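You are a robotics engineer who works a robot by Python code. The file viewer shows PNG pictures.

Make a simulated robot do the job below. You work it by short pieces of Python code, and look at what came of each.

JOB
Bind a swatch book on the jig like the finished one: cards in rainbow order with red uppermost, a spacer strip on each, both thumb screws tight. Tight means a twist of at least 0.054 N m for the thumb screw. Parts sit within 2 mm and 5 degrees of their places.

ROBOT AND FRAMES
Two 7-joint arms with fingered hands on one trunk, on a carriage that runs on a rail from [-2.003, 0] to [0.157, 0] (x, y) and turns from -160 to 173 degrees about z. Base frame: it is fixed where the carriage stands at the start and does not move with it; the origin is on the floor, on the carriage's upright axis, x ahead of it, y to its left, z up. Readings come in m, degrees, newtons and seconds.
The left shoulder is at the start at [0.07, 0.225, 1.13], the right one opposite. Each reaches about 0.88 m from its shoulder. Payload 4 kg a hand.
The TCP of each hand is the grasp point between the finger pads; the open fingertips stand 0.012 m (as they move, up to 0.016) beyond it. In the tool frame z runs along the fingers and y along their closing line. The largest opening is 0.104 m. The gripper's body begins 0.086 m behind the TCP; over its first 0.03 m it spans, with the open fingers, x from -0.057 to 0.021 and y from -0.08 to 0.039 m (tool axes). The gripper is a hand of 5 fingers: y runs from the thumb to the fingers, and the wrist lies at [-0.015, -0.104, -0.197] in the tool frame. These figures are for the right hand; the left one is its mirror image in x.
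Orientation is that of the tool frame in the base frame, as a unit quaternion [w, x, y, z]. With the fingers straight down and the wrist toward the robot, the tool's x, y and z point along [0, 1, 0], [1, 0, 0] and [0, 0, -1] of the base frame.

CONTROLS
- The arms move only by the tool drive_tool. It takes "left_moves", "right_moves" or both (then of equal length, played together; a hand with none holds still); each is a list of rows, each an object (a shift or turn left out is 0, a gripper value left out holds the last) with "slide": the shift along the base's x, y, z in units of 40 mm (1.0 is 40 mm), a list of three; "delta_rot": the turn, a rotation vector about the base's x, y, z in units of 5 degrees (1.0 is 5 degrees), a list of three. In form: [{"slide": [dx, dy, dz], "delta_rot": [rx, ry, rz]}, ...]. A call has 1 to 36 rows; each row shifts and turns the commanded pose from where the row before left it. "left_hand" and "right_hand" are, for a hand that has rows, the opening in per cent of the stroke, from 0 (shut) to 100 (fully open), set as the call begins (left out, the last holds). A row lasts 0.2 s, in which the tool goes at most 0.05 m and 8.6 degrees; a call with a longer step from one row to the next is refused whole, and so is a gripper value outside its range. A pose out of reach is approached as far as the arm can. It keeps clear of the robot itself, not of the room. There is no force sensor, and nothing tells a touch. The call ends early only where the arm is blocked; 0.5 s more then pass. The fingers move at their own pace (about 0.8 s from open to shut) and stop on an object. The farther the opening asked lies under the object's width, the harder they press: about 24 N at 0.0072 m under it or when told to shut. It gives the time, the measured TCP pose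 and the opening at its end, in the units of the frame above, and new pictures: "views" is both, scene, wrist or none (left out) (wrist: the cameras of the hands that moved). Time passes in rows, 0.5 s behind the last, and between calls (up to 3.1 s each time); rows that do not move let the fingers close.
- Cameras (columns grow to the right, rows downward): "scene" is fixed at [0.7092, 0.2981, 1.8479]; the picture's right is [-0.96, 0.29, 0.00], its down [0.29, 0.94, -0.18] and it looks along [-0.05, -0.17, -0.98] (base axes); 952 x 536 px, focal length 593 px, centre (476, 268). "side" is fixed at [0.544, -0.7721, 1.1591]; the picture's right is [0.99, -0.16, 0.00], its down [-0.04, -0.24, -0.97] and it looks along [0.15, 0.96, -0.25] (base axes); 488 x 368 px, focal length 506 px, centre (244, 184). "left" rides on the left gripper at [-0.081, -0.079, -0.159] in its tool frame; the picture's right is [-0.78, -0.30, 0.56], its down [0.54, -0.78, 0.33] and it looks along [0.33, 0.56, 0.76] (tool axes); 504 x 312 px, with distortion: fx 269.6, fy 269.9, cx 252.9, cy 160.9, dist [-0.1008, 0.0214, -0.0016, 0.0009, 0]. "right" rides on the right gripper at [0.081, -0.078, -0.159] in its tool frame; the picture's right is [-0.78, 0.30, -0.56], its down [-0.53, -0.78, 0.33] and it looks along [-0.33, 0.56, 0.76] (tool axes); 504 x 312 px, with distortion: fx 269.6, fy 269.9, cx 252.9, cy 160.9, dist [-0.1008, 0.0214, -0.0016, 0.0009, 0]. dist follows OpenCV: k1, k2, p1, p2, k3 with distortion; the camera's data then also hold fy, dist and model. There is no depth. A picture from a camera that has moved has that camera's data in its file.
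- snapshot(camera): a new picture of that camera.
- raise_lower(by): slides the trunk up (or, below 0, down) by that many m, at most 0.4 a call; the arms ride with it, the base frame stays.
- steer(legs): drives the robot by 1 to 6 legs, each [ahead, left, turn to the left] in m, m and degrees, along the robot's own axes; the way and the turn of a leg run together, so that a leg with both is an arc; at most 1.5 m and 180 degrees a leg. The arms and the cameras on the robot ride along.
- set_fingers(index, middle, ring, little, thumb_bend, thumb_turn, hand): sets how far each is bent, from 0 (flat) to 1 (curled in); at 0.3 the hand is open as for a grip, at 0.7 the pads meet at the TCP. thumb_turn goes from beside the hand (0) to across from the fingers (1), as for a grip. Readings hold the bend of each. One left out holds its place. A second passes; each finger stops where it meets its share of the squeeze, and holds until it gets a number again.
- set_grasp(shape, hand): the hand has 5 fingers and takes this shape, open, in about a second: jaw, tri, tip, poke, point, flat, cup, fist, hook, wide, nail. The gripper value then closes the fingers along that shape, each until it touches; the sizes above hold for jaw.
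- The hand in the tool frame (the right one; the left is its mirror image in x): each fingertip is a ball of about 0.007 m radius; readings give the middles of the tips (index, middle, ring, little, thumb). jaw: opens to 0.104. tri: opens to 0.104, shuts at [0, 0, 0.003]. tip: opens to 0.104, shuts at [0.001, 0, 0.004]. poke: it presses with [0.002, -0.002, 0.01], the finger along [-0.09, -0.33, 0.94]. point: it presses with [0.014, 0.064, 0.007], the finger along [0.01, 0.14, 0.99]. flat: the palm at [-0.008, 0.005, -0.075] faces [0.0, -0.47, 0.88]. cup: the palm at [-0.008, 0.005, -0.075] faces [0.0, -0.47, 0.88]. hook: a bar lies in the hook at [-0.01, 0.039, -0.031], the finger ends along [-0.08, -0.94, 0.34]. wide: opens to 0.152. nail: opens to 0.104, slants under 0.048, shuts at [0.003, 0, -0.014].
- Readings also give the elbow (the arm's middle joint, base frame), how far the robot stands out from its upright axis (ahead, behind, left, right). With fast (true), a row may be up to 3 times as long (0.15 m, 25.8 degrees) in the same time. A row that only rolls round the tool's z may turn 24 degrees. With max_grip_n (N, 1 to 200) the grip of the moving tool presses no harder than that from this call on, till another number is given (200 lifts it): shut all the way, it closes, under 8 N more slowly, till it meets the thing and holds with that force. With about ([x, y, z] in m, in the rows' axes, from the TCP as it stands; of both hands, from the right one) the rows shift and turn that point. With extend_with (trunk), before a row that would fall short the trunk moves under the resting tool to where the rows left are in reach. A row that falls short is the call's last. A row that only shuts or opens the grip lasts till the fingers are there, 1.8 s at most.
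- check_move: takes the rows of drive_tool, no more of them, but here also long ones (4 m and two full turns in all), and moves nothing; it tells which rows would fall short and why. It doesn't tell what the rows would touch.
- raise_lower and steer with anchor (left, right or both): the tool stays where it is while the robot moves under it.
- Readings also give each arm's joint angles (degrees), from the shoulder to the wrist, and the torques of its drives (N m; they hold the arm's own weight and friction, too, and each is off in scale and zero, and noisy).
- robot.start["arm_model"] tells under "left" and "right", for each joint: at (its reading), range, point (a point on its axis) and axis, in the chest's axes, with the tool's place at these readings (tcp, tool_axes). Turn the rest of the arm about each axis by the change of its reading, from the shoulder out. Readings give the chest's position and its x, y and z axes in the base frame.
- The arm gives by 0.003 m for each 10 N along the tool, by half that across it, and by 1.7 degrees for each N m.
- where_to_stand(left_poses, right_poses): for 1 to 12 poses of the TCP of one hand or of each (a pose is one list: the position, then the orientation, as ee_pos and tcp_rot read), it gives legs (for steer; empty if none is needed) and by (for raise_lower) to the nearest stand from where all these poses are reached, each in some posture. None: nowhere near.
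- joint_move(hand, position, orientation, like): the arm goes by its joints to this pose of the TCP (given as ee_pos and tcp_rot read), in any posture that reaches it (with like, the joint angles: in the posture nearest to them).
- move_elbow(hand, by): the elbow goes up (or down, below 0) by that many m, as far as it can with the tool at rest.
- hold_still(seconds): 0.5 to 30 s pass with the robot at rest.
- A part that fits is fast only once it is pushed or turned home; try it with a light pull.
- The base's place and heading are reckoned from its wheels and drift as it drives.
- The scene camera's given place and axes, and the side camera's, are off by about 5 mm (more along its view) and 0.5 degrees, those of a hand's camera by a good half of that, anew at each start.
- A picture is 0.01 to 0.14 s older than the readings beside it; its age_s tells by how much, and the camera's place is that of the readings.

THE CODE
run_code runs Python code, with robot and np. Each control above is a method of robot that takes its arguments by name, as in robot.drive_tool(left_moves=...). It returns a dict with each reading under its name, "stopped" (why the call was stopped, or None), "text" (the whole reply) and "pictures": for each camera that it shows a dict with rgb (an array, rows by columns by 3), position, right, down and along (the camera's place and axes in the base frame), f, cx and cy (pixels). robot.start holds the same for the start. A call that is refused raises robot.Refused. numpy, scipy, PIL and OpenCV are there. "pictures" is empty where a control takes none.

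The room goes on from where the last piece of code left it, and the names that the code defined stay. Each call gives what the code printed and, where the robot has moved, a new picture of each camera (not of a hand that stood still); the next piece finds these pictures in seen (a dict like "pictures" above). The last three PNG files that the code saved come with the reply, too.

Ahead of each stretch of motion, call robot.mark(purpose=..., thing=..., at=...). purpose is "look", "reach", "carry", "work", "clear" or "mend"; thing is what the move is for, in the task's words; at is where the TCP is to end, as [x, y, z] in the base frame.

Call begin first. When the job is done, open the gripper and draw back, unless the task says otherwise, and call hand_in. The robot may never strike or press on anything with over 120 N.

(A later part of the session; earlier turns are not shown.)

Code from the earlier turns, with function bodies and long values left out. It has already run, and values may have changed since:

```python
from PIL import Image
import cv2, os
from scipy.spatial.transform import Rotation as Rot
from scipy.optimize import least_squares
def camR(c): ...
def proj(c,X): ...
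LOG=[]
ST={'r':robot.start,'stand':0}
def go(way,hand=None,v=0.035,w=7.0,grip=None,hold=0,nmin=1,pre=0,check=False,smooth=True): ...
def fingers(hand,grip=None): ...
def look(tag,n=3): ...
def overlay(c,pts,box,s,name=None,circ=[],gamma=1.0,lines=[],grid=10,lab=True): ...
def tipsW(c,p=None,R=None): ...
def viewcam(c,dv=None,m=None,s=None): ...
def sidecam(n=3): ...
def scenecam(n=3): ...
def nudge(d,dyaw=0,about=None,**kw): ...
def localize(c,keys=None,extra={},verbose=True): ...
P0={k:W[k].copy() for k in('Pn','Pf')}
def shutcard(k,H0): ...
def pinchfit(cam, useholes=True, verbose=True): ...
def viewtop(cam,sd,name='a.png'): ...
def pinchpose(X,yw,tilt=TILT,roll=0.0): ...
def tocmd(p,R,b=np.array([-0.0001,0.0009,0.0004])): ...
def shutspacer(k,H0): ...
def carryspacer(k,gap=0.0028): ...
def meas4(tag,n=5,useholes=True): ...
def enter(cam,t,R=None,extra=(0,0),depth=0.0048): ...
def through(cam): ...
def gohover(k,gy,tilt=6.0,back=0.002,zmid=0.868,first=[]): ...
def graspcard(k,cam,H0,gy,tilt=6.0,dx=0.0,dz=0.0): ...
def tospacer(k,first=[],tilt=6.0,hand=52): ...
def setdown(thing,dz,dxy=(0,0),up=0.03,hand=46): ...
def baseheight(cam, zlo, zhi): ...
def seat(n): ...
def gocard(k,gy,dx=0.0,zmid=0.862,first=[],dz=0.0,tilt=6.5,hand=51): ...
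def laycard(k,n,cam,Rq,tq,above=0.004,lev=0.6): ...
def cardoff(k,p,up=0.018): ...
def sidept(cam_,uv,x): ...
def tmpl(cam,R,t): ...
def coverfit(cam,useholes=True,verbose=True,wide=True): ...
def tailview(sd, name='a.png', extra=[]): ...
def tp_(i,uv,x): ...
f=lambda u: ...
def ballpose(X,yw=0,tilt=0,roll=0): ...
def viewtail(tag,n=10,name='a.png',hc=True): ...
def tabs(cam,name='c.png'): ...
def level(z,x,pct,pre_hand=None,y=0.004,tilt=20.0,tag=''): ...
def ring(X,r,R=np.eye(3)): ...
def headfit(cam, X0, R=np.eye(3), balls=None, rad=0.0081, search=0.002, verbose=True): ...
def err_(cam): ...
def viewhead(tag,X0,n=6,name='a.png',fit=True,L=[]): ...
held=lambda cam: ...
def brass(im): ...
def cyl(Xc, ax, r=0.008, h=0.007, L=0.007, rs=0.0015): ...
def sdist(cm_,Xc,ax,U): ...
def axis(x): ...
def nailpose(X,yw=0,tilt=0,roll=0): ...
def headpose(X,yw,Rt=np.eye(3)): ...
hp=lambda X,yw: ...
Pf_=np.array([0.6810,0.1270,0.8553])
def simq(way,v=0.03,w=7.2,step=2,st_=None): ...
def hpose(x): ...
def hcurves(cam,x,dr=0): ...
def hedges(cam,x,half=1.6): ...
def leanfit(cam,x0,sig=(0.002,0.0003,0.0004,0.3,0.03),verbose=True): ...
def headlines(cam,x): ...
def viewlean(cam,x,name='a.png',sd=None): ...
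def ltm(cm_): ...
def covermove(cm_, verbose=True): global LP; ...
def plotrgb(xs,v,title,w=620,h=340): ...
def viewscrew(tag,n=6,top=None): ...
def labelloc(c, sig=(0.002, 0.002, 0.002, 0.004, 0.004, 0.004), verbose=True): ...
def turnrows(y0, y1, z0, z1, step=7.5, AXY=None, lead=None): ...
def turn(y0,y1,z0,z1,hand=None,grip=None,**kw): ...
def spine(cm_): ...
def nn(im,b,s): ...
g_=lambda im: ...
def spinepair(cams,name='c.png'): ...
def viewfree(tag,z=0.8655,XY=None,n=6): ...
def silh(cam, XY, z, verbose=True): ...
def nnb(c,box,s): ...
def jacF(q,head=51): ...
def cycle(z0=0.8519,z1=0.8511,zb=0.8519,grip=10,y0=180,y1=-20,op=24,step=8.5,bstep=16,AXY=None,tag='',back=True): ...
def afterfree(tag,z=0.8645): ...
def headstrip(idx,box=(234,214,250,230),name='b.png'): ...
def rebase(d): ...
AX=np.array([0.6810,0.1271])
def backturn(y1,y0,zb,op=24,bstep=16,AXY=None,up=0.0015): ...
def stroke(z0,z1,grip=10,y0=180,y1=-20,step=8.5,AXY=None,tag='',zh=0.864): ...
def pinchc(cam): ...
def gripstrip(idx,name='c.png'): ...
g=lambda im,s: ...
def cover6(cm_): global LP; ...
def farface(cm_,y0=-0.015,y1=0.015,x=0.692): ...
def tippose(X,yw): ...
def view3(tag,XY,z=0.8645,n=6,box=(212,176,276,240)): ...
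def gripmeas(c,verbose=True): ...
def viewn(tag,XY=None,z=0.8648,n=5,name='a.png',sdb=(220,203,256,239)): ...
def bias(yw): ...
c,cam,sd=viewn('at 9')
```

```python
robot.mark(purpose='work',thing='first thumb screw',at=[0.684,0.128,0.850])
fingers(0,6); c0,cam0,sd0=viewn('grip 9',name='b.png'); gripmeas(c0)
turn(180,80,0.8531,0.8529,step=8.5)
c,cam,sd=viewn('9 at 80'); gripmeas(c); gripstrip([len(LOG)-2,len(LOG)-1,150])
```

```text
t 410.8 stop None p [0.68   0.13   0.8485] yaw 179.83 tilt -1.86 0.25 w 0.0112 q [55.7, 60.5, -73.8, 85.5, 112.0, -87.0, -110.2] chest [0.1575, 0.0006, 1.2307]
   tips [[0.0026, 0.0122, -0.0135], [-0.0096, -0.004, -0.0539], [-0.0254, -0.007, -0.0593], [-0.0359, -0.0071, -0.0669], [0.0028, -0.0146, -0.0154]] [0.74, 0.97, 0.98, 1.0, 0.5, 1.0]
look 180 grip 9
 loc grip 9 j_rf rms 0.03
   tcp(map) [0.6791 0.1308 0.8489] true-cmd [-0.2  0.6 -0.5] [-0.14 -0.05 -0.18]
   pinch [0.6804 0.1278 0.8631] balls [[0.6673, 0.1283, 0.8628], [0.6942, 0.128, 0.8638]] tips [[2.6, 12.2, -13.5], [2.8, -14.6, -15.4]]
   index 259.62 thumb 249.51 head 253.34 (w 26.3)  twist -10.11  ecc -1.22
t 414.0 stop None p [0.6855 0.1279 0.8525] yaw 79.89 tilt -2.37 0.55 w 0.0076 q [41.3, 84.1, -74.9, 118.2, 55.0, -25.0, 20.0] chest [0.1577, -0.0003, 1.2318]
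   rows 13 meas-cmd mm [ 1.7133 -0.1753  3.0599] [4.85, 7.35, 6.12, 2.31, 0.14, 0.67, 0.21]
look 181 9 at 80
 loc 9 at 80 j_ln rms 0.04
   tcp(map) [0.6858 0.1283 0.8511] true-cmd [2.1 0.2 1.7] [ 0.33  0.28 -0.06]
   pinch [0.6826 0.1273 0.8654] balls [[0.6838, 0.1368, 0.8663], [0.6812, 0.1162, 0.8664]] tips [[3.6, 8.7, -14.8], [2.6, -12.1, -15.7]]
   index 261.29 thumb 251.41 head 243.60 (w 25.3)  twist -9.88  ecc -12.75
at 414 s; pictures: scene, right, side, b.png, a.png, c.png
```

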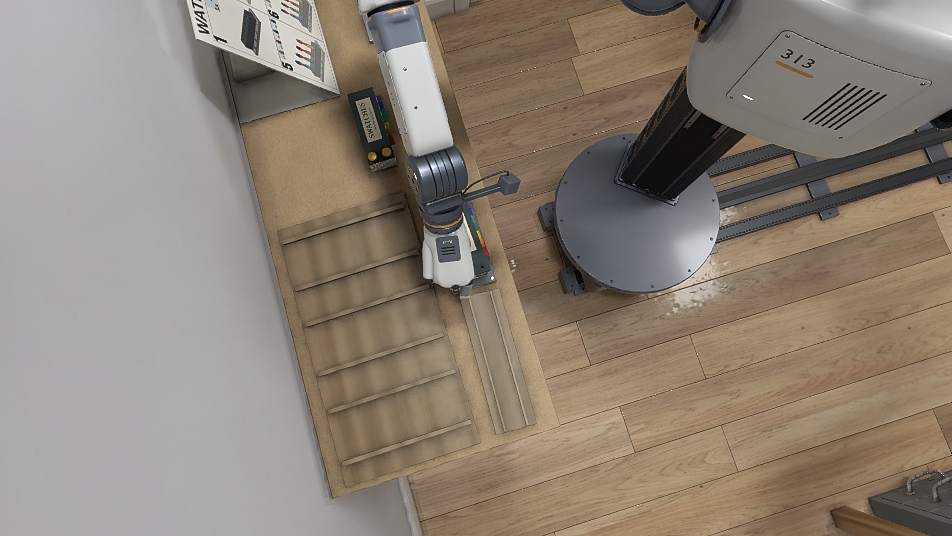

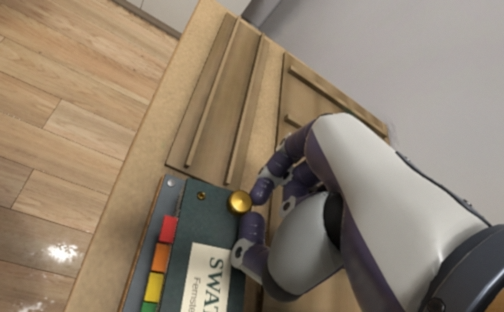

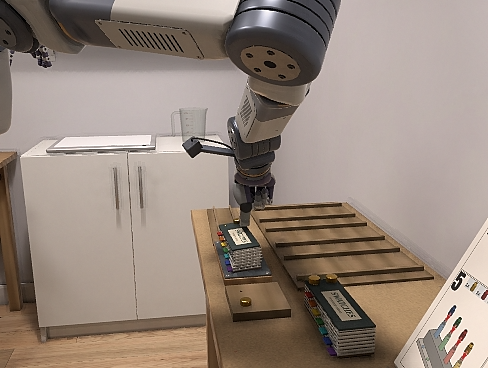

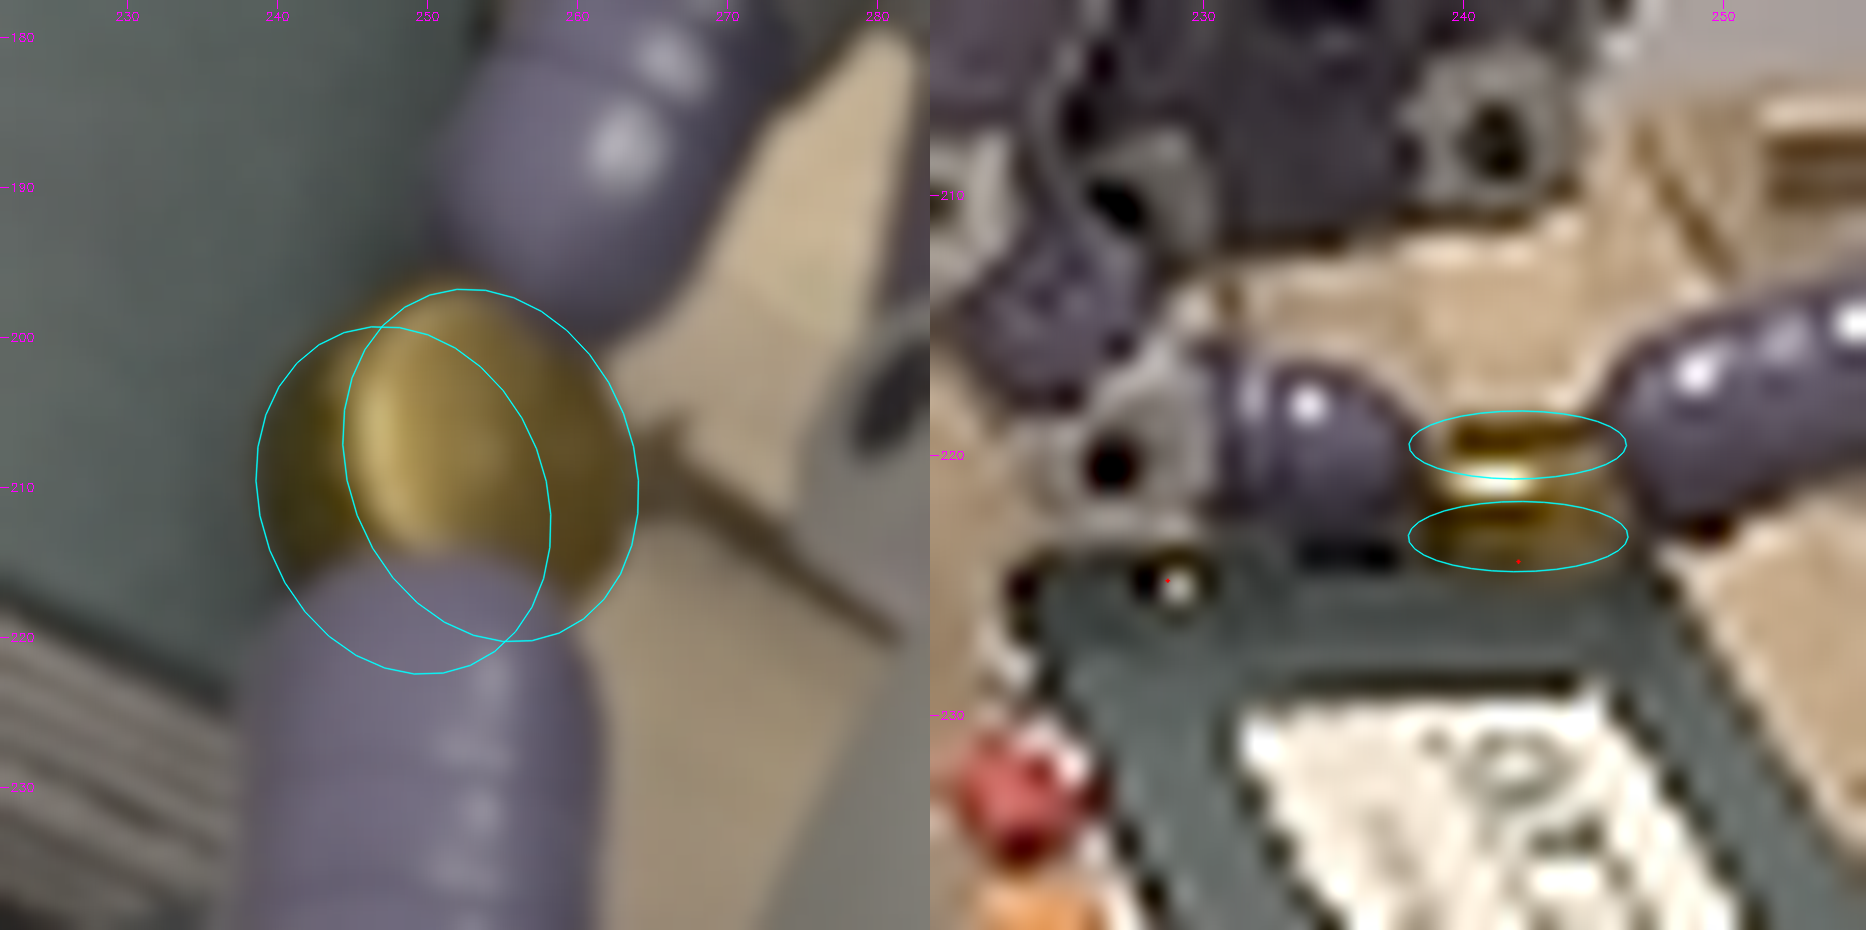

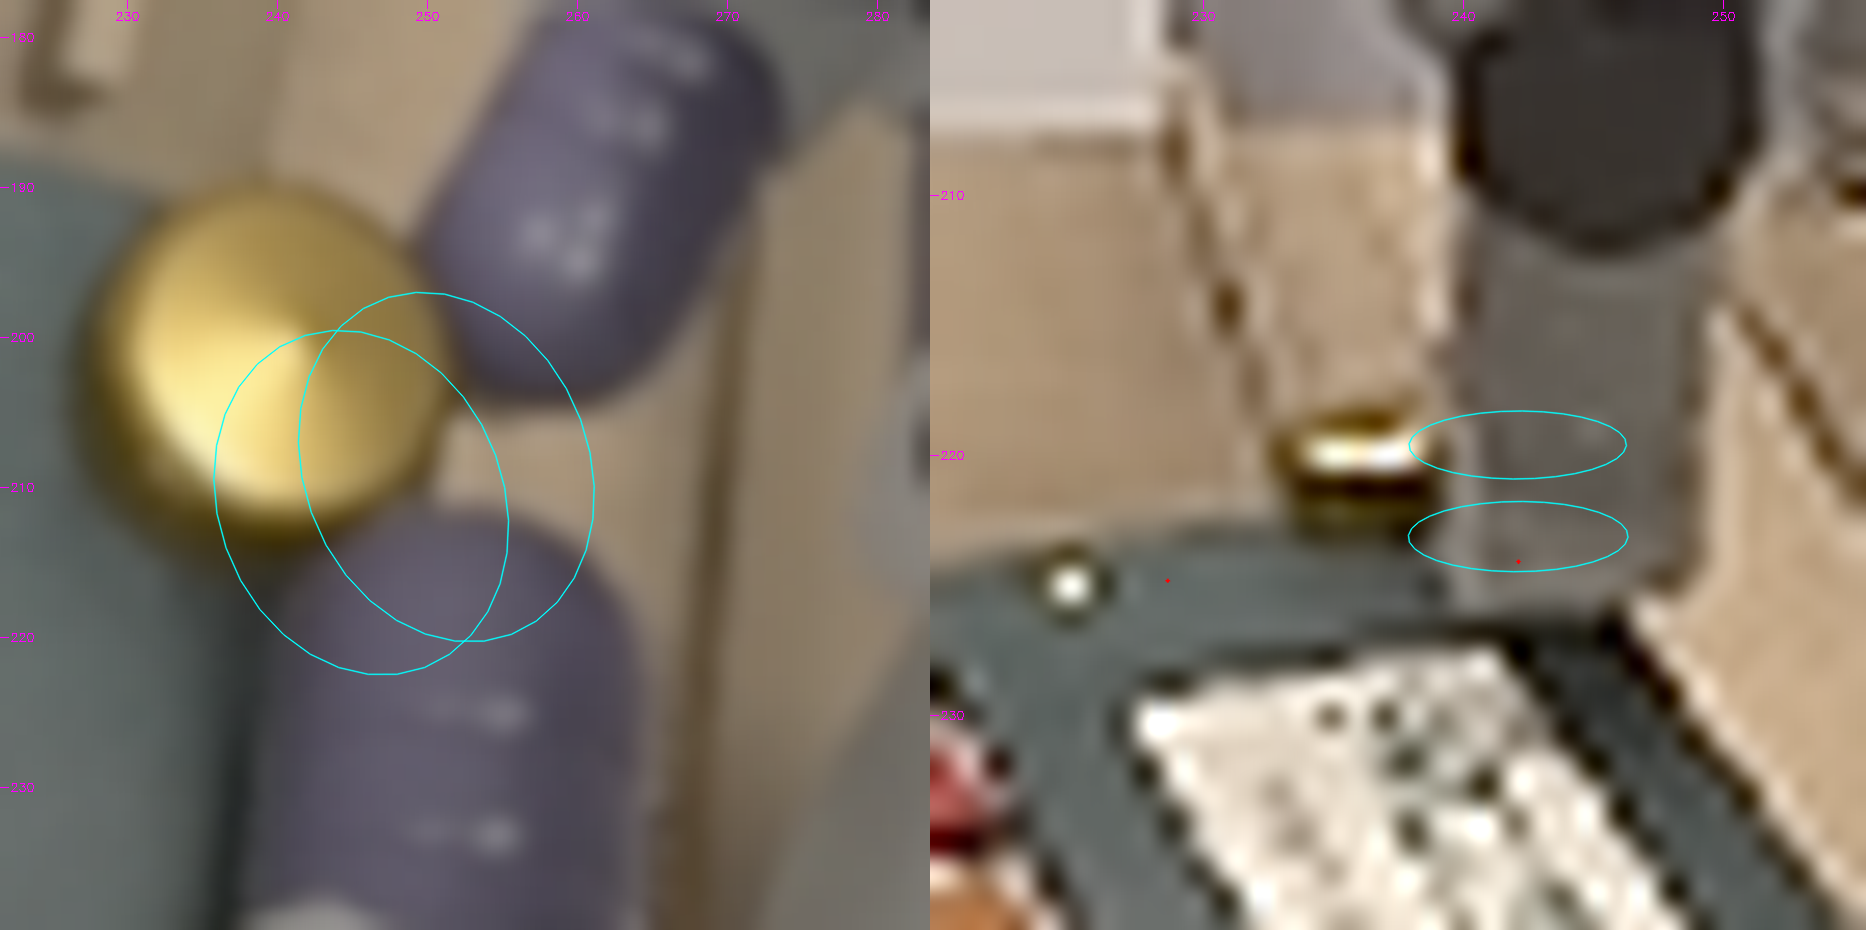

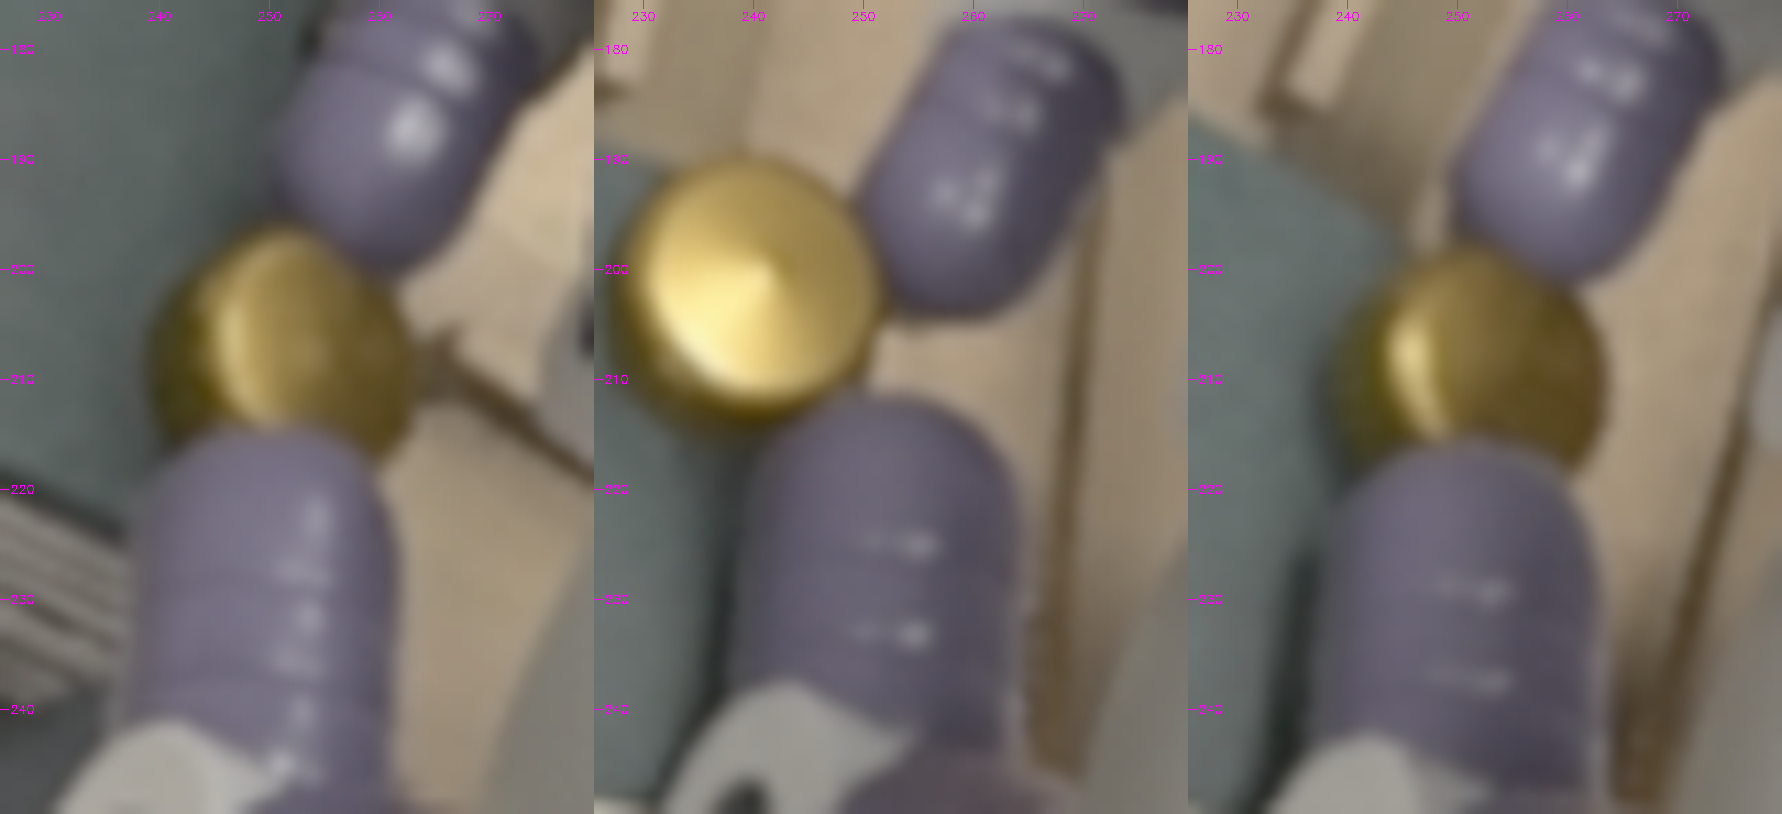

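```python
sd=sidecam(10); sc=scenecam(6)
Image.fromarray(np.hstack([overlay(s_,{},(204,208,276,284),13,None,gamma=0.7) for s_ in (LOG[180]['sd'],sd)])).save('a.png')
Image.fromarray(np.hstack([g(LOG[150]['rgb'][150:312,110:290],5),g(LOG[181]['rgb'][150:312,110:290],5)])).save('b.png')
print(ST['r']['text'])
```

```text
clock: 414.0
left_ee_pos: [0.207, 0.6237, 1.148]
left_tcp_rot: [0.0, 0.334, 0.943, -0.001]
left_width: 0.1037
left_shape: jaw
left_bend: [0.3, 0.3, 0.3, 0.3, 0.3, 0.97]
left_fingertips: [[-0.0052, 0.0581, 0.0027], [0.0109, 0.058, 0.0039], [0.0278, 0.0601, -0.0002], [0.0431, 0.0568, -0.0193], [-0.0005, -0.0591, 0.002]]
left_joint angles: [49.3, 56.3, -13.4, 115.3, 60.2, -104.5, 29.2]
left_joint torques: [10.72, 6.26, 6.35, 1.23, -0.34, 0.59, 0.01]
left_elbow: [-0.091, 0.4967, 1.1245]
right_ee_pos: [0.6855, 0.1279, 0.8525]
right_tcp_rot: [-0.003, 0.088, 0.996, 0.021]
right_width: 0.0076
right_shape: nail
right_bend: [0.75, 1.0, 1.0, 1.0, 0.5, 1.0]
right_fingertips: [[0.0036, 0.0087, -0.0148], [-0.0088, -0.0024, -0.0583], [-0.0244, -0.0055, -0.065], [-0.0367, -0.0059, -0.0699], [0.0026, -0.0121, -0.0157]]
right_joint angles: [41.3, 84.1, -74.9, 118.2, 55.0, -25.0, 20.0]
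right_joint torques: [4.85, 7.35, 6.12, 2.31, 0.14, 0.67, 0.21]
right_elbow: [0.6591, -0.2687, 1.1923]
right joints allow a turn about the tool's z of: [0.0, 0.0]
trunk travel left (down, up): [-0.725, 0.215]
robot x, y, heading: [0.1549, -0.0009, 51.0]
stands out: [0.591, 1.598, 1.927, 0.629]
chest position: [0.1577, -0.0003, 1.2318]
chest axes: [[0.6301, 0.7765, 0.0], [-0.7765, 0.6301, 0.0002], [0.0001, -0.0001, 1.0]]
at 414 s; pictures: a.png, b.png
```

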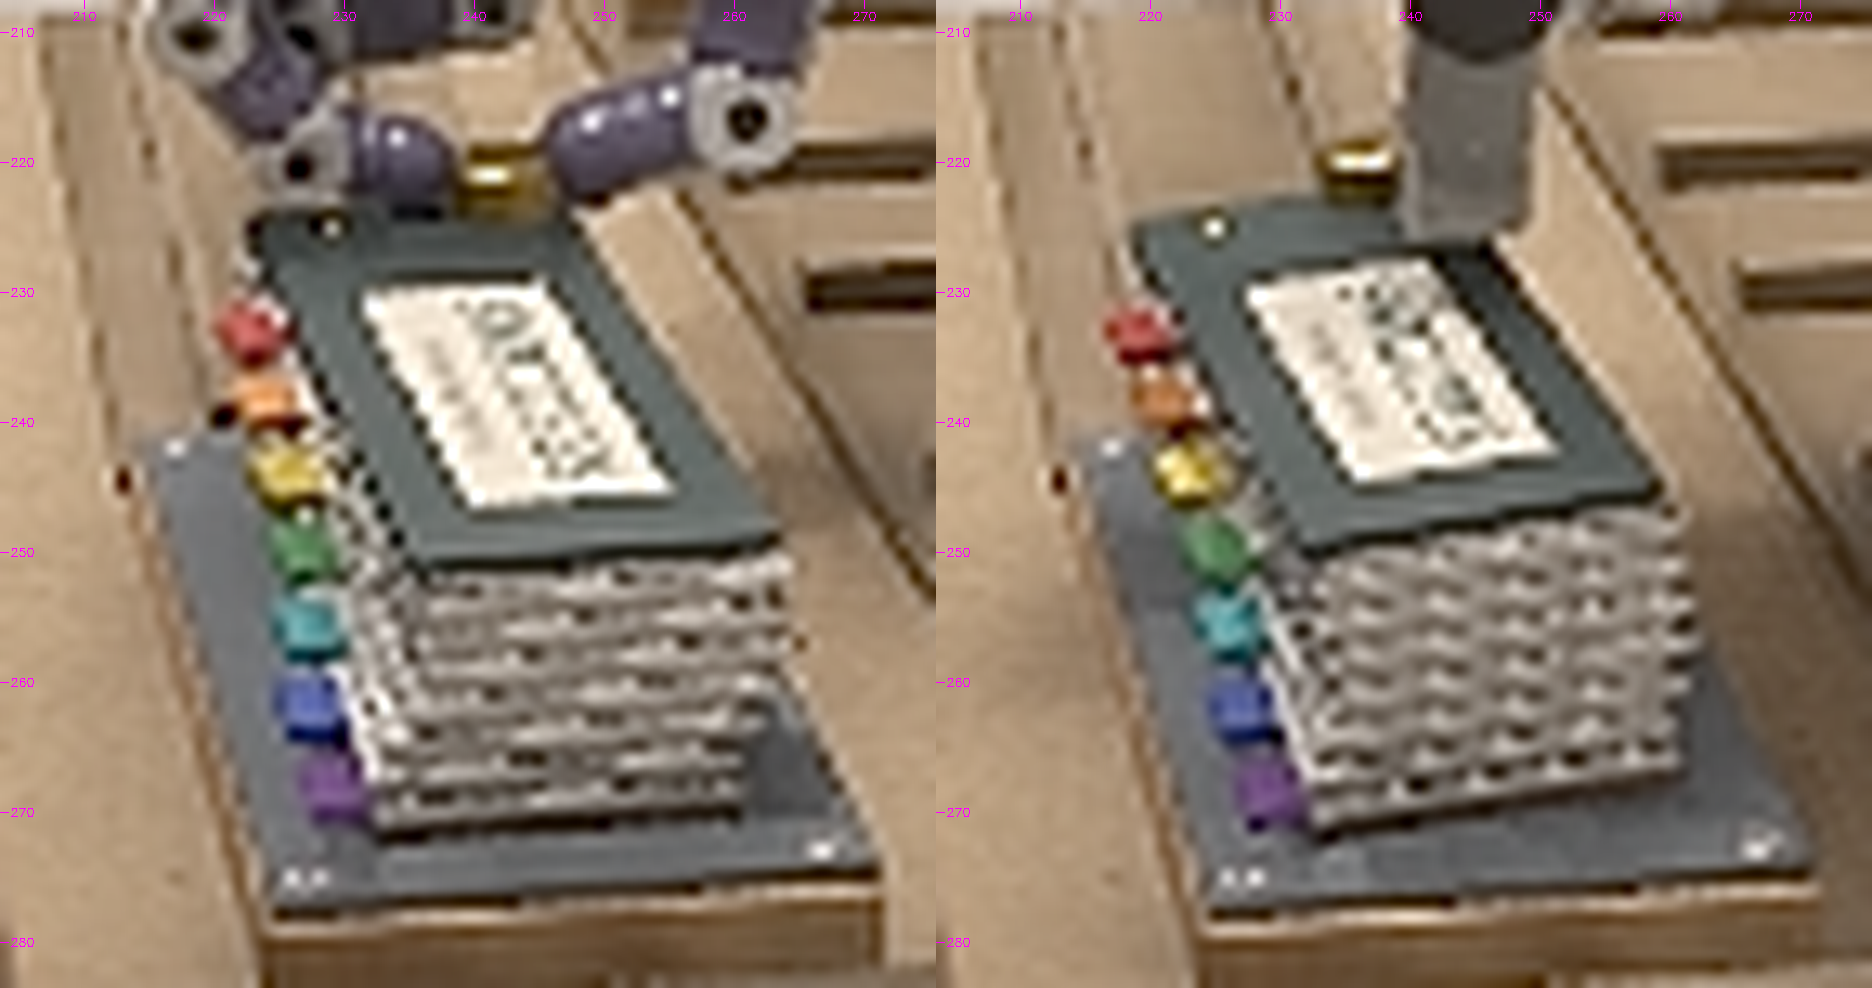

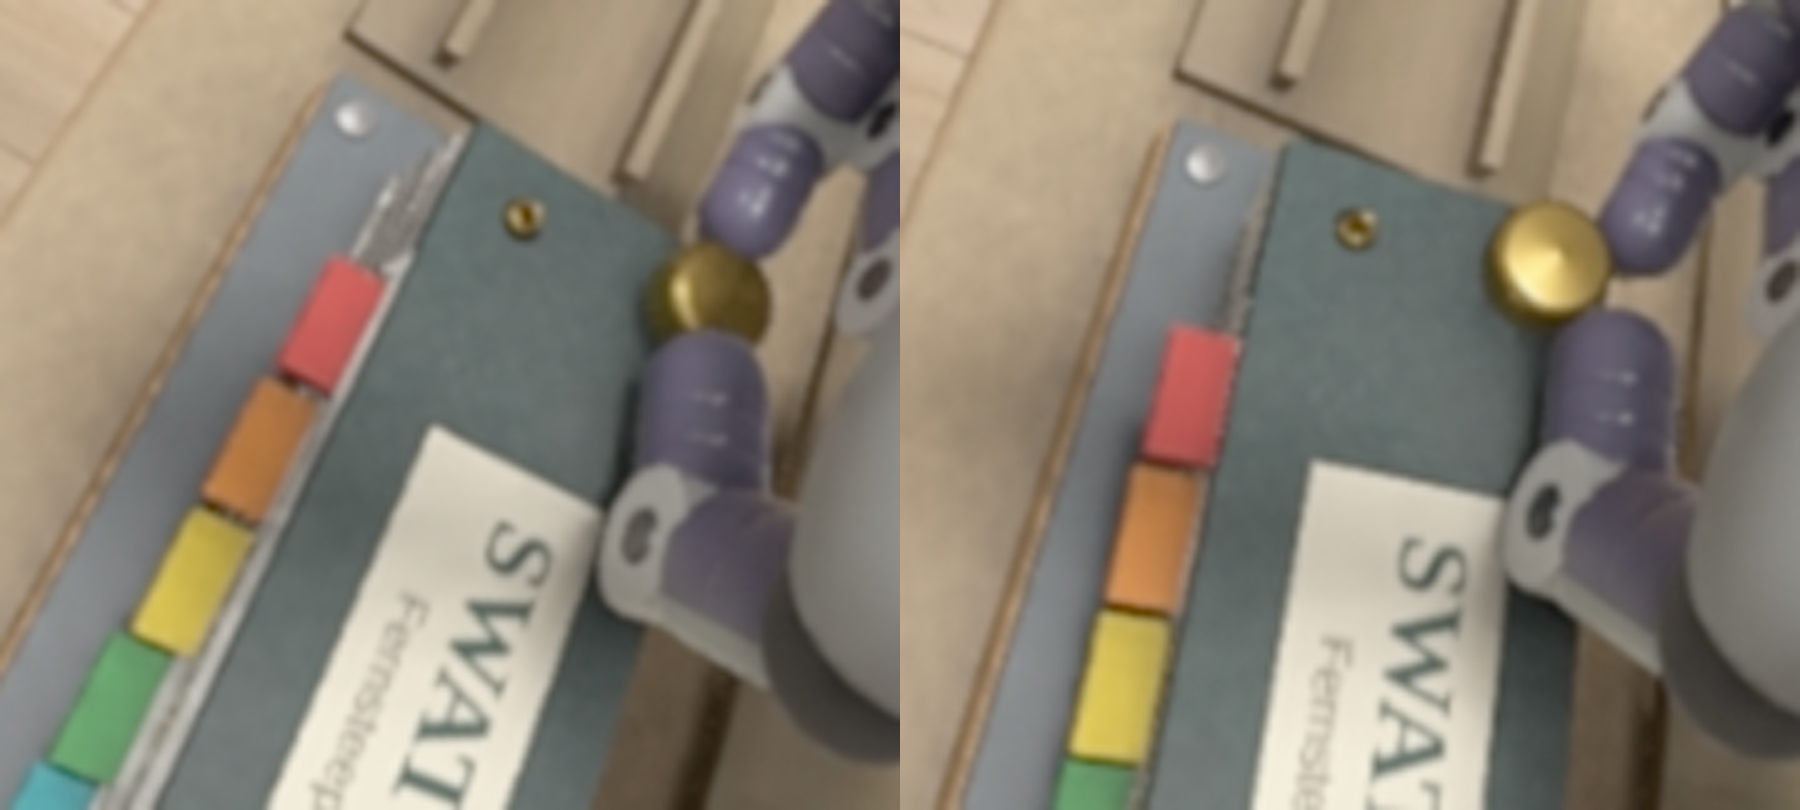

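```python
robot.mark(purpose='mend',thing='swatch book (let it down flat)',at=[0.684,0.128,0.853])
nudge([0,0,0.0025],hand=26,nmin=2)
c,cam,sd=viewn('let down'); 
Image.fromarray(np.hstack([overlay(s_,{},(204,208,276,284),13,None,gamma=0.7) for s_ in (LOG[180]['sd'],sd)])).save('b.png')
Image.fromarray(np.hstack([g(LOG[181]['rgb'][150:312,110:290],5),g(c['rgb'][150:312,110:290],5)])).save('c.png')
```

```text
t 414.9 stop None p [0.6848 0.1274 0.8533] yaw 80.12 tilt -2.27 0.31 w 0.0279 q [41.5, 84.2, -74.8, 118.4, 55.1, -25.4, 19.8] chest [0.1575, -0.0001, 1.2318]
   rows 2 meas-cmd mm [ 1.0133 -0.6753  1.3599]
look 182 let down
 loc let down j_ln rms 0.03
   tcp(map) [0.6854 0.1281 0.8526] true-cmd [1.6 0.  0.7] [0.22 0.1  0.09]
   pinch [0.6821 0.1272 0.8669] balls [[0.6866, 0.1478, 0.8678], [0.6793, 0.1054, 0.8663]] tips [[2.2, 20.2, -14.4], [2.1, -22.9, -14.6]]
at 415 s; pictures: scene, right, side, a.png, b.png, c.png
```

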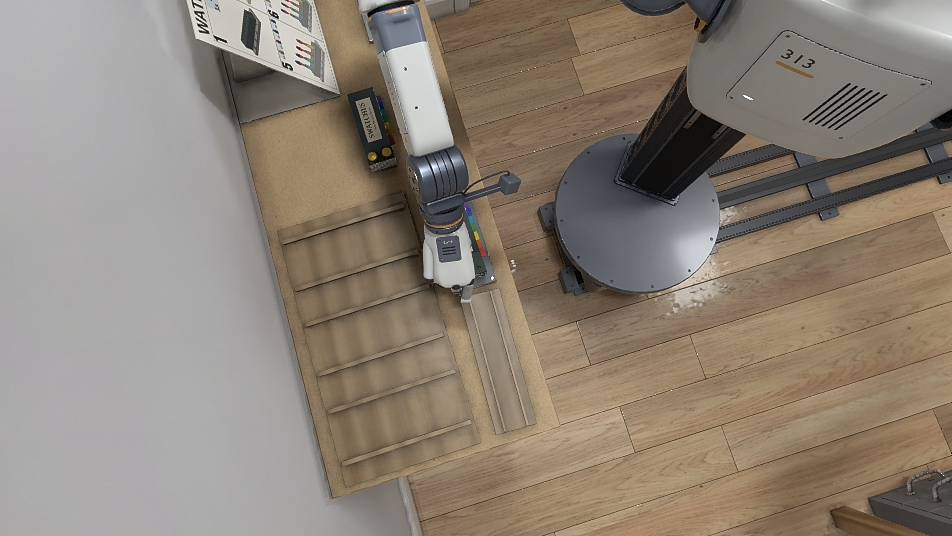

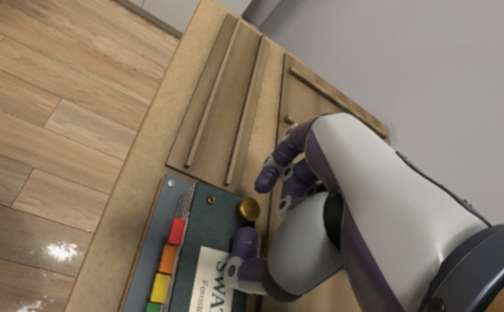

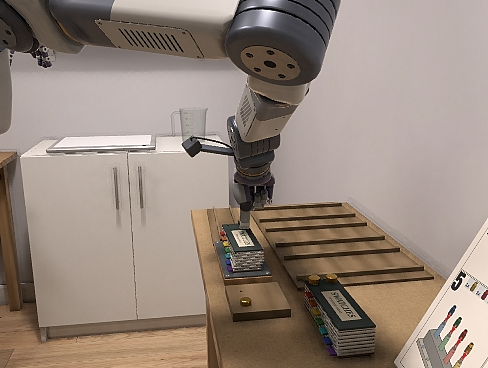

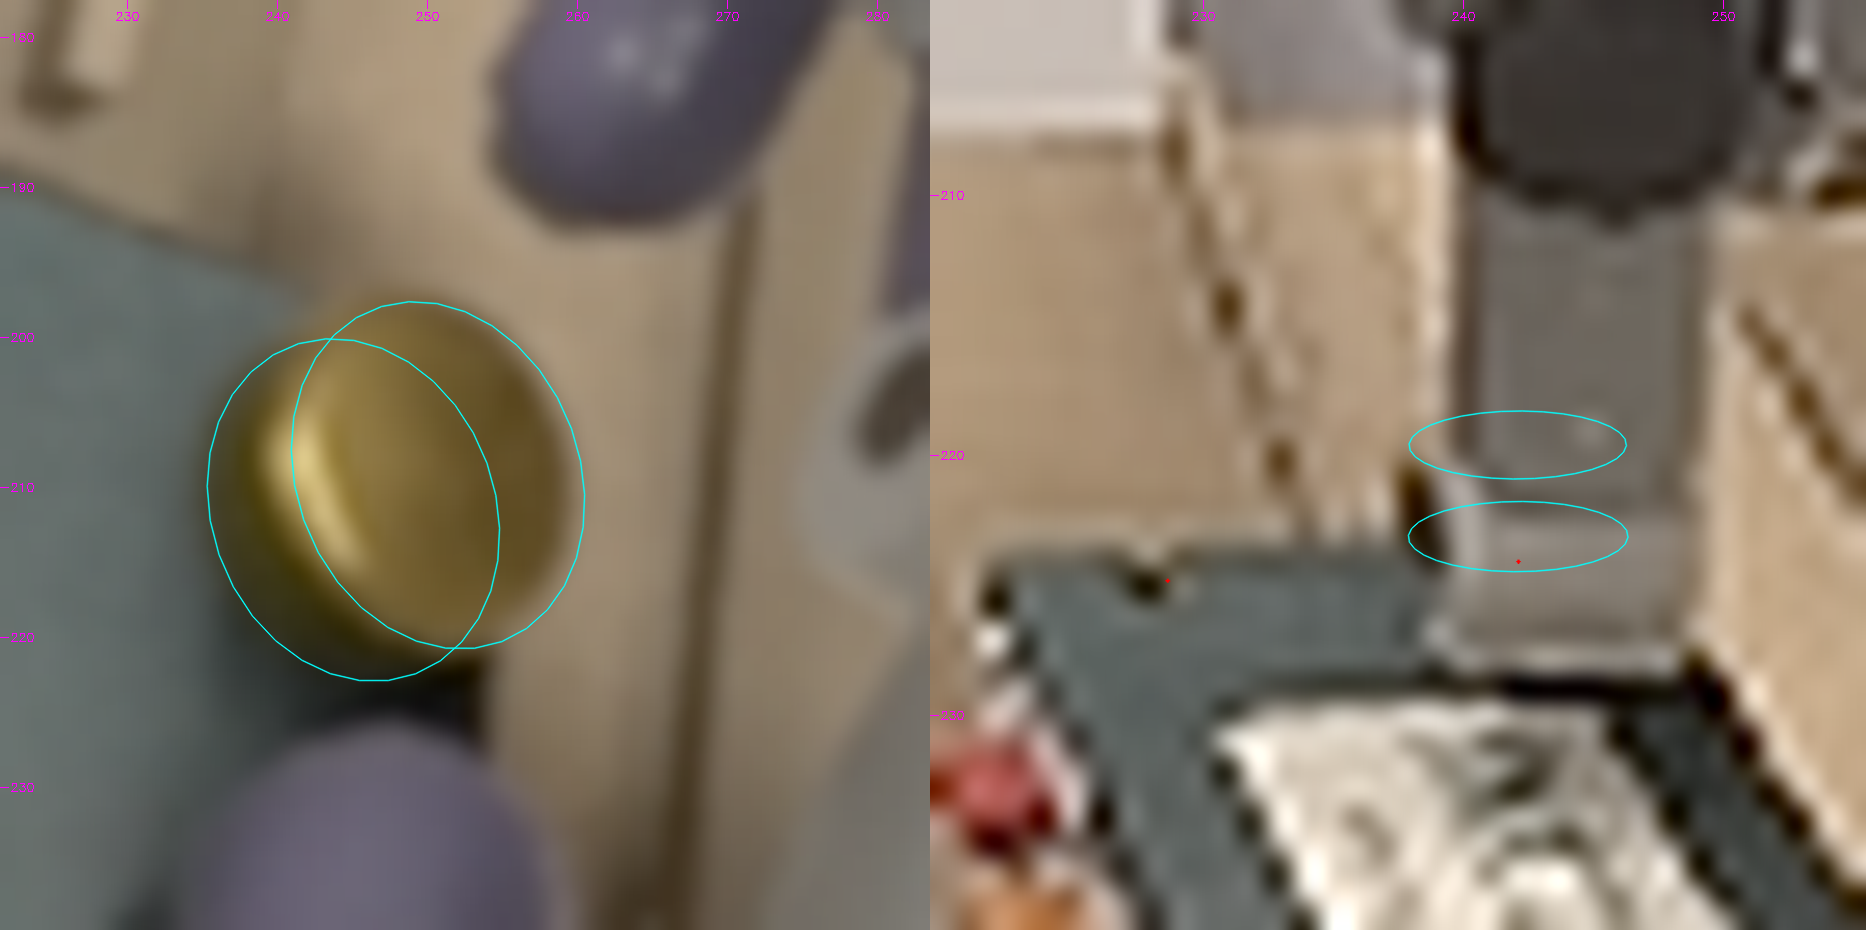

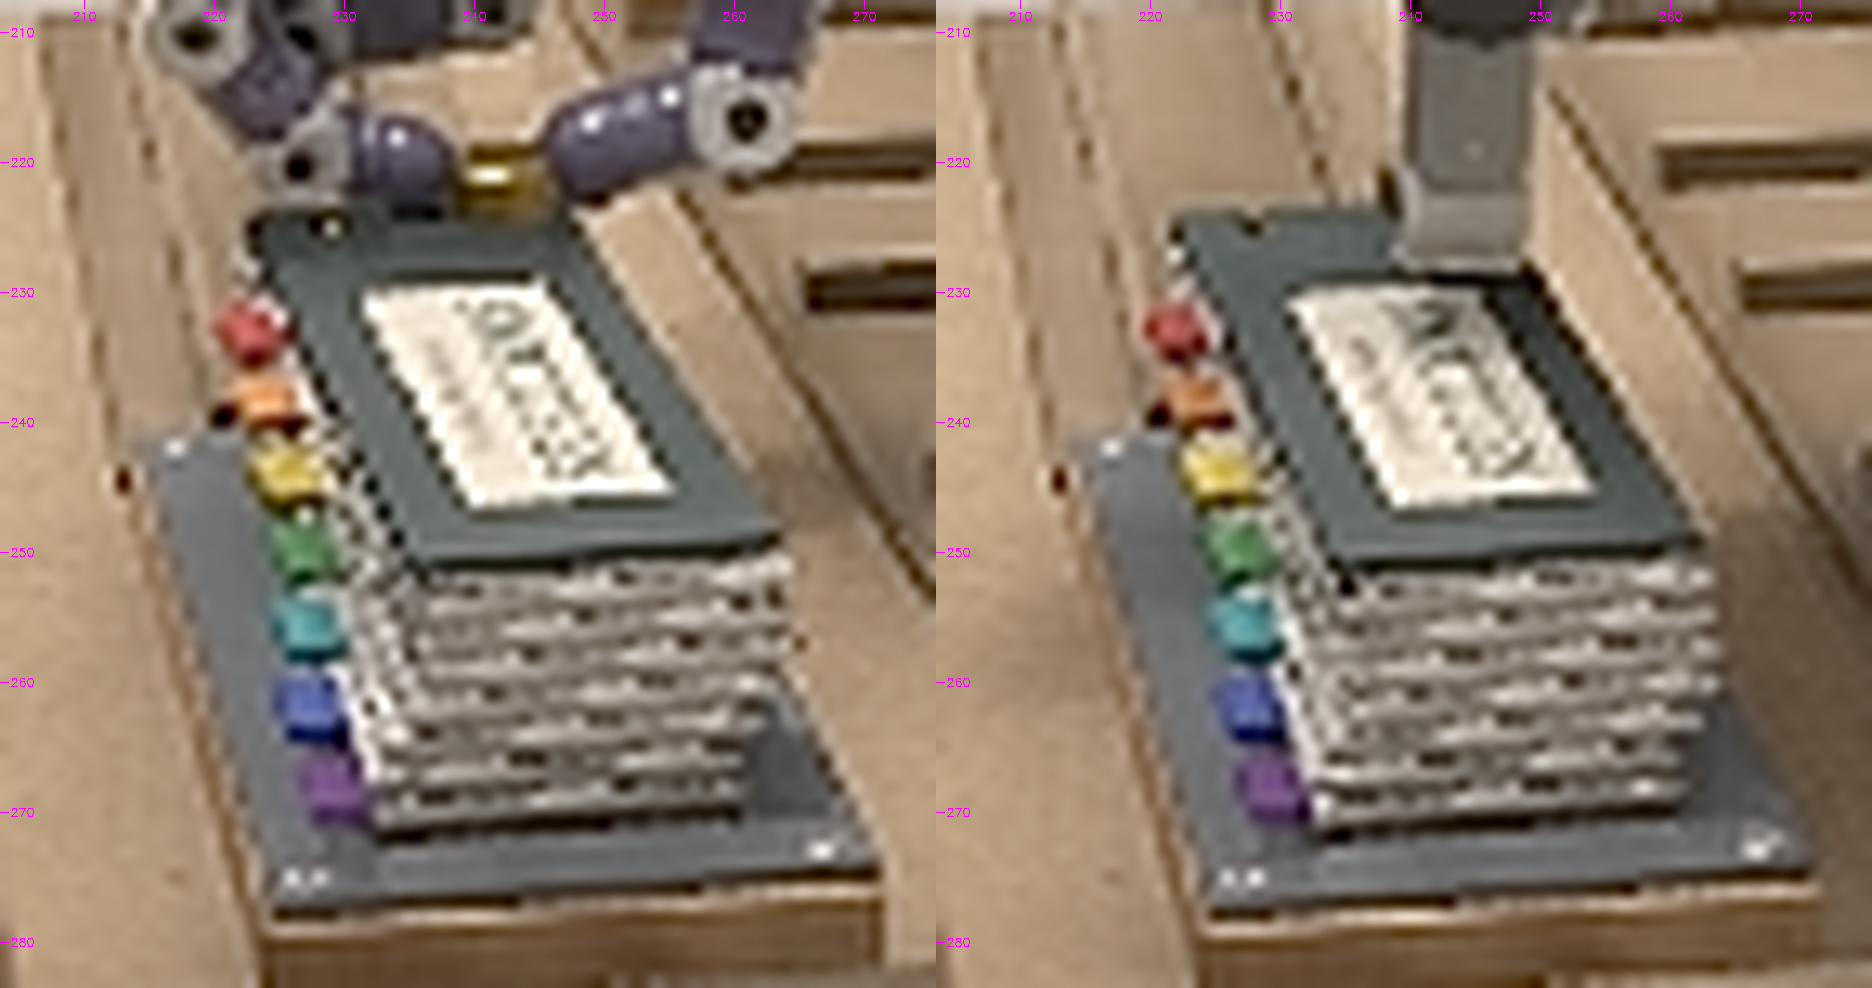

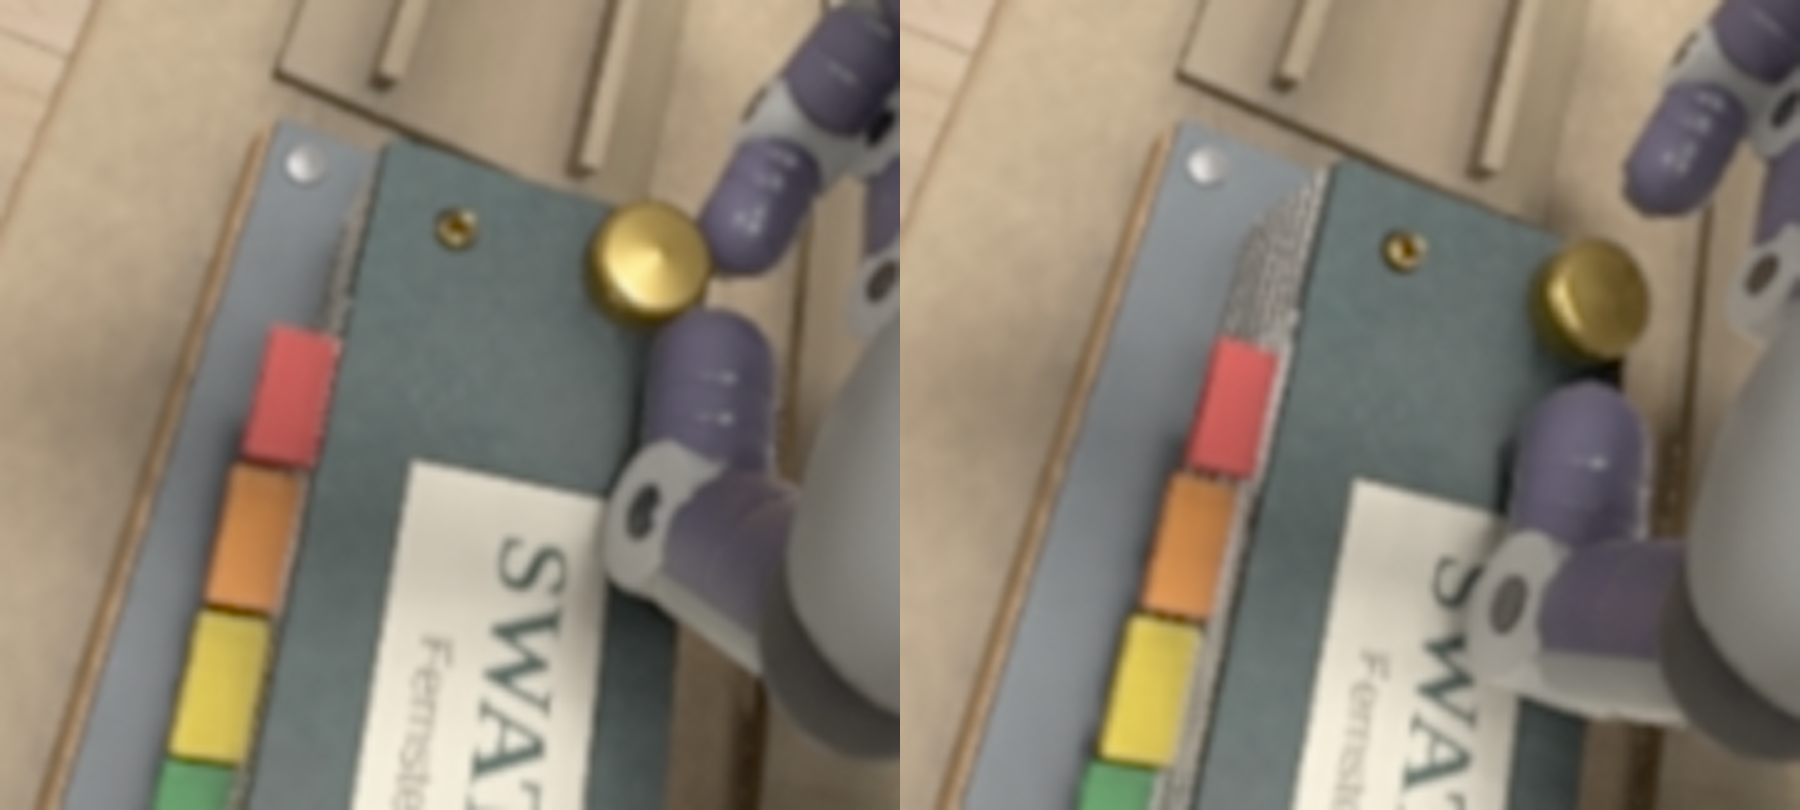

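```python
print([k for k in ('ray','rays','unproj','backproj','pixray') if k in globals()])
def rays_(cam,uv):
    K=np.array([[cam['f'],0,cam['cx']],[0,cam.get('fy',cam['f']),cam['cy']],[0,0,1]]); n=cv2.undistortPoints(uv.reshape(-1,1,2).astype(np.float64),K,np.array(cam['dist'],float)).reshape(-1,2)
    Rc_=cam['R'] if 'R' in cam else camR(cam); return np.c_[n,np.ones(len(n))]@Rc_.T
def relmove(a,b,verbose=True):
    # shift and turn of the hand between two looks, from the still background
    ka=viewcam(a); ga=np.clip(a['rgb'].mean(2)*1.3,0,255).astype(np.uint8); gb=np.clip(b['rgb'].mean(2)*1.3*a['rgb'][:100].mean()/b['rgb'][:100].mean(),0,255).astype(np.uint8)
    m=np.full(ga.shape,255,np.uint8); cv2.fillPoly(m,[np.array([[215,312],[215,170],[280,108],[335,98],[504,215],[504,312]])],0); m[:10]=0; m[-10:]=0; m[:,:10]=0; m[:,-10:]=0
    P=cv2.goodFeaturesToTrack(ga,500,0.004,5,mask=m).reshape(-1,2); d=rays_(ka,P); o=ka['position']
    t=(0.803-o[2])/np.minimum(d[:,2],-1e-3); X=o+d*t[:,None]; ont=(X[:,0]>0.615)&(X[:,0]<1.0)&(X[:,1]>-0.6)&(X[:,1]<0.55)
    tf=np.minimum(-o[2]/np.minimum(d[:,2],-1e-3),3.0); tw=np.where(d[:,0]>1e-3,(1.006-o[0])/np.maximum(d[:,0],1e-3),9); t=np.where(ont,t,np.minimum(tf,tw)); X=o+d*t[:,None]
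    Xb=o+d*((0.855-o[2])/np.minimum(d[:,2],-1e-3))[:,None]; book=np.zeros(len(P),bool)
    for zz in (0.855,0.835,0.816):
        Xb=o+d*((zz-o[2])/np.minimum(d[:,2],-1e-3))[:,None]; book|=(Xb[:,0]>0.632)&(Xb[:,0]<0.700)&(Xb[:,1]>-0.008)&(Xb[:,1]<0.142)
    P=P[~book]; X=X[~book]
    Q,st,er=cv2.calcOpticalFlowPyrLK(ga,gb,P.astype(np.float32),None,winSize=(13,13),maxLevel=2,criteria=(3,50,0.001)); ok=st.ravel()>0; P,Q,X=P[ok],Q[ok],X[ok]
    u0=proj(ka,X); tp=ka['tp']
    f_=lambda x:(proj(ka,(X-tp-x[:3])@Rot.from_rotvec(x[3:]).as_matrix()+tp)-u0-(Q-P)).ravel()
    s=least_squares(f_,np.zeros(6),loss='cauchy',f_scale=0.1,x_scale=1e-3); e=np.median(np.abs(s.fun))*1.48; cov=np.linalg.pinv(s.jac.T@s.jac)*e**2
    if verbose: print('   hand moved mm',np.round(1000*s.x[:3],2),'deg',np.round(np.degrees(s.x[3:]),3),'+- %.3f'%np.degrees(np.sqrt(cov[5,5])),'n',len(P),'e %.3f'%e)
    return s.x
for i,j in ((156,157),(157,158),(162,163),(163,164),(176,177),(179,180),(181,182),(151,152),(152,153),(154,155)):
    print(i,j,LOG[i]['tag'],'->',LOG[j]['tag'],end=''); relmove(LOG[i],LOG[j])
```

```text
['ray']
156 157 free 180 -> free 180   hand moved mm [-0.   -0.   -0.01] deg [-0.  0. -0.] +- 0.000 n 336 e 0.013
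157 158 free 180 -> regrip 2   hand moved mm [-0.32  0.14  0.2 ] deg [ 0.21   0.033 -0.027] +- 0.004 n 335 e 0.167
162 163 free 180 c -> grip 4   hand moved mm [ 0.06 -0.25  1.01] deg [-0.117 -0.135 -0.173] +- 0.004 n 348 e 0.160
163 164 grip 4 -> push 4   hand moved mm [-0.04  0.12 -0.87] deg [ 0.014 -0.052 -0.02 ] +- 0.003 n 345 e 0.115
176 177 tri at -> tri grip   hand moved mm [-0.29  0.38  3.37] deg [ 0.144 -0.07  -0.015] +- 0.005 n 349 e 0.188
179 180 at 9 -> grip 9   hand moved mm [ 0.09 -0.23  0.15] deg [ 0.011 -0.054 -0.042] +- 0.003 n 345 e 0.137
181 182 9 at 80 -> let down   hand moved mm [-0.52  0.01  1.16] deg [-0.189 -0.155  0.199] +- 0.011 n 313 e 0.190
151 152 scr1 yaw -20 -> scr1 pull   hand moved mm [-0.11  0.41  0.78] deg [-0.091  0.099  0.226] +- 0.005 n 182 e 0.142
152 153 scr1 pull -> scr1 pull 2   hand moved mm [-0.87  0.66  2.91] deg [-0.058 -0.016 -0.037] +- 0.008 n 154 e 0.211
154 155 resume -> unloaded   hand moved mm [ 1.63 -0.37 -0.95] deg [ 0.072 -0.096  0.014] +- 0.009 n 122 e 0.157
at 415 s; pictures: none, as the robot has not moved
```

```python
rebase([0.0004,0,0.0003])
robot.mark(purpose='reach',thing='first thumb screw',at=[0.681,0.130,0.850])
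turn(80,150,0.8550,0.8529,step=14,hand=24,AXY=np.array([0.6806,0.1271]))
c,cam,sd=viewn('at 150',z=0.8645); x=covermove(cam); silh(cam,AX,0.8645); print(c['r']['right_joint torques'])
```

```text
t 416.6 stop None p [0.6817 0.131  0.8497] yaw 150.16 tilt -2.00 0.03 w 0.0251 q [51.2, 69.3, -72.6, 92.6, 117.2, -66.8, -90.9] chest [0.1576, -0.0, 1.2323]
   rows 6 meas-cmd mm [1.1278 0.5494 0.2599] [9.61, 7.2, 8.5, 1.57, 0.67, 0.05, 0.14]
look 183 at 150
 loc at 150 j_rn rms 0.03
   tcp(map) [0.6814 0.1321 0.8499] true-cmd [0.8 1.6 0.5] [0.03 0.05 0.06]
   pinch [0.6811 0.1287 0.8642] balls [[0.6633, 0.14, 0.865], [0.6993, 0.1195, 0.8636]] tips [[2.2, 20.2, -14.4], [2.0, -21.3, -14.5]]
   cover moved [-2.2  -0.28] yaw 1.57 n 7776 cost/n 0.15
    far [6.5 7.  7.7 7.5 7.8 8.2 8.3 8.4 8.7 8.8 8.3]
    low [2.4 2.9 2.9 3.1 3.3 3.4 3.6 3.9 3.9 3.9 3.6]
[9.61, 7.2, 8.5, 1.57, 0.67, 0.05, 0.14]
at 417 s; pictures: scene, right, side, a.png
```

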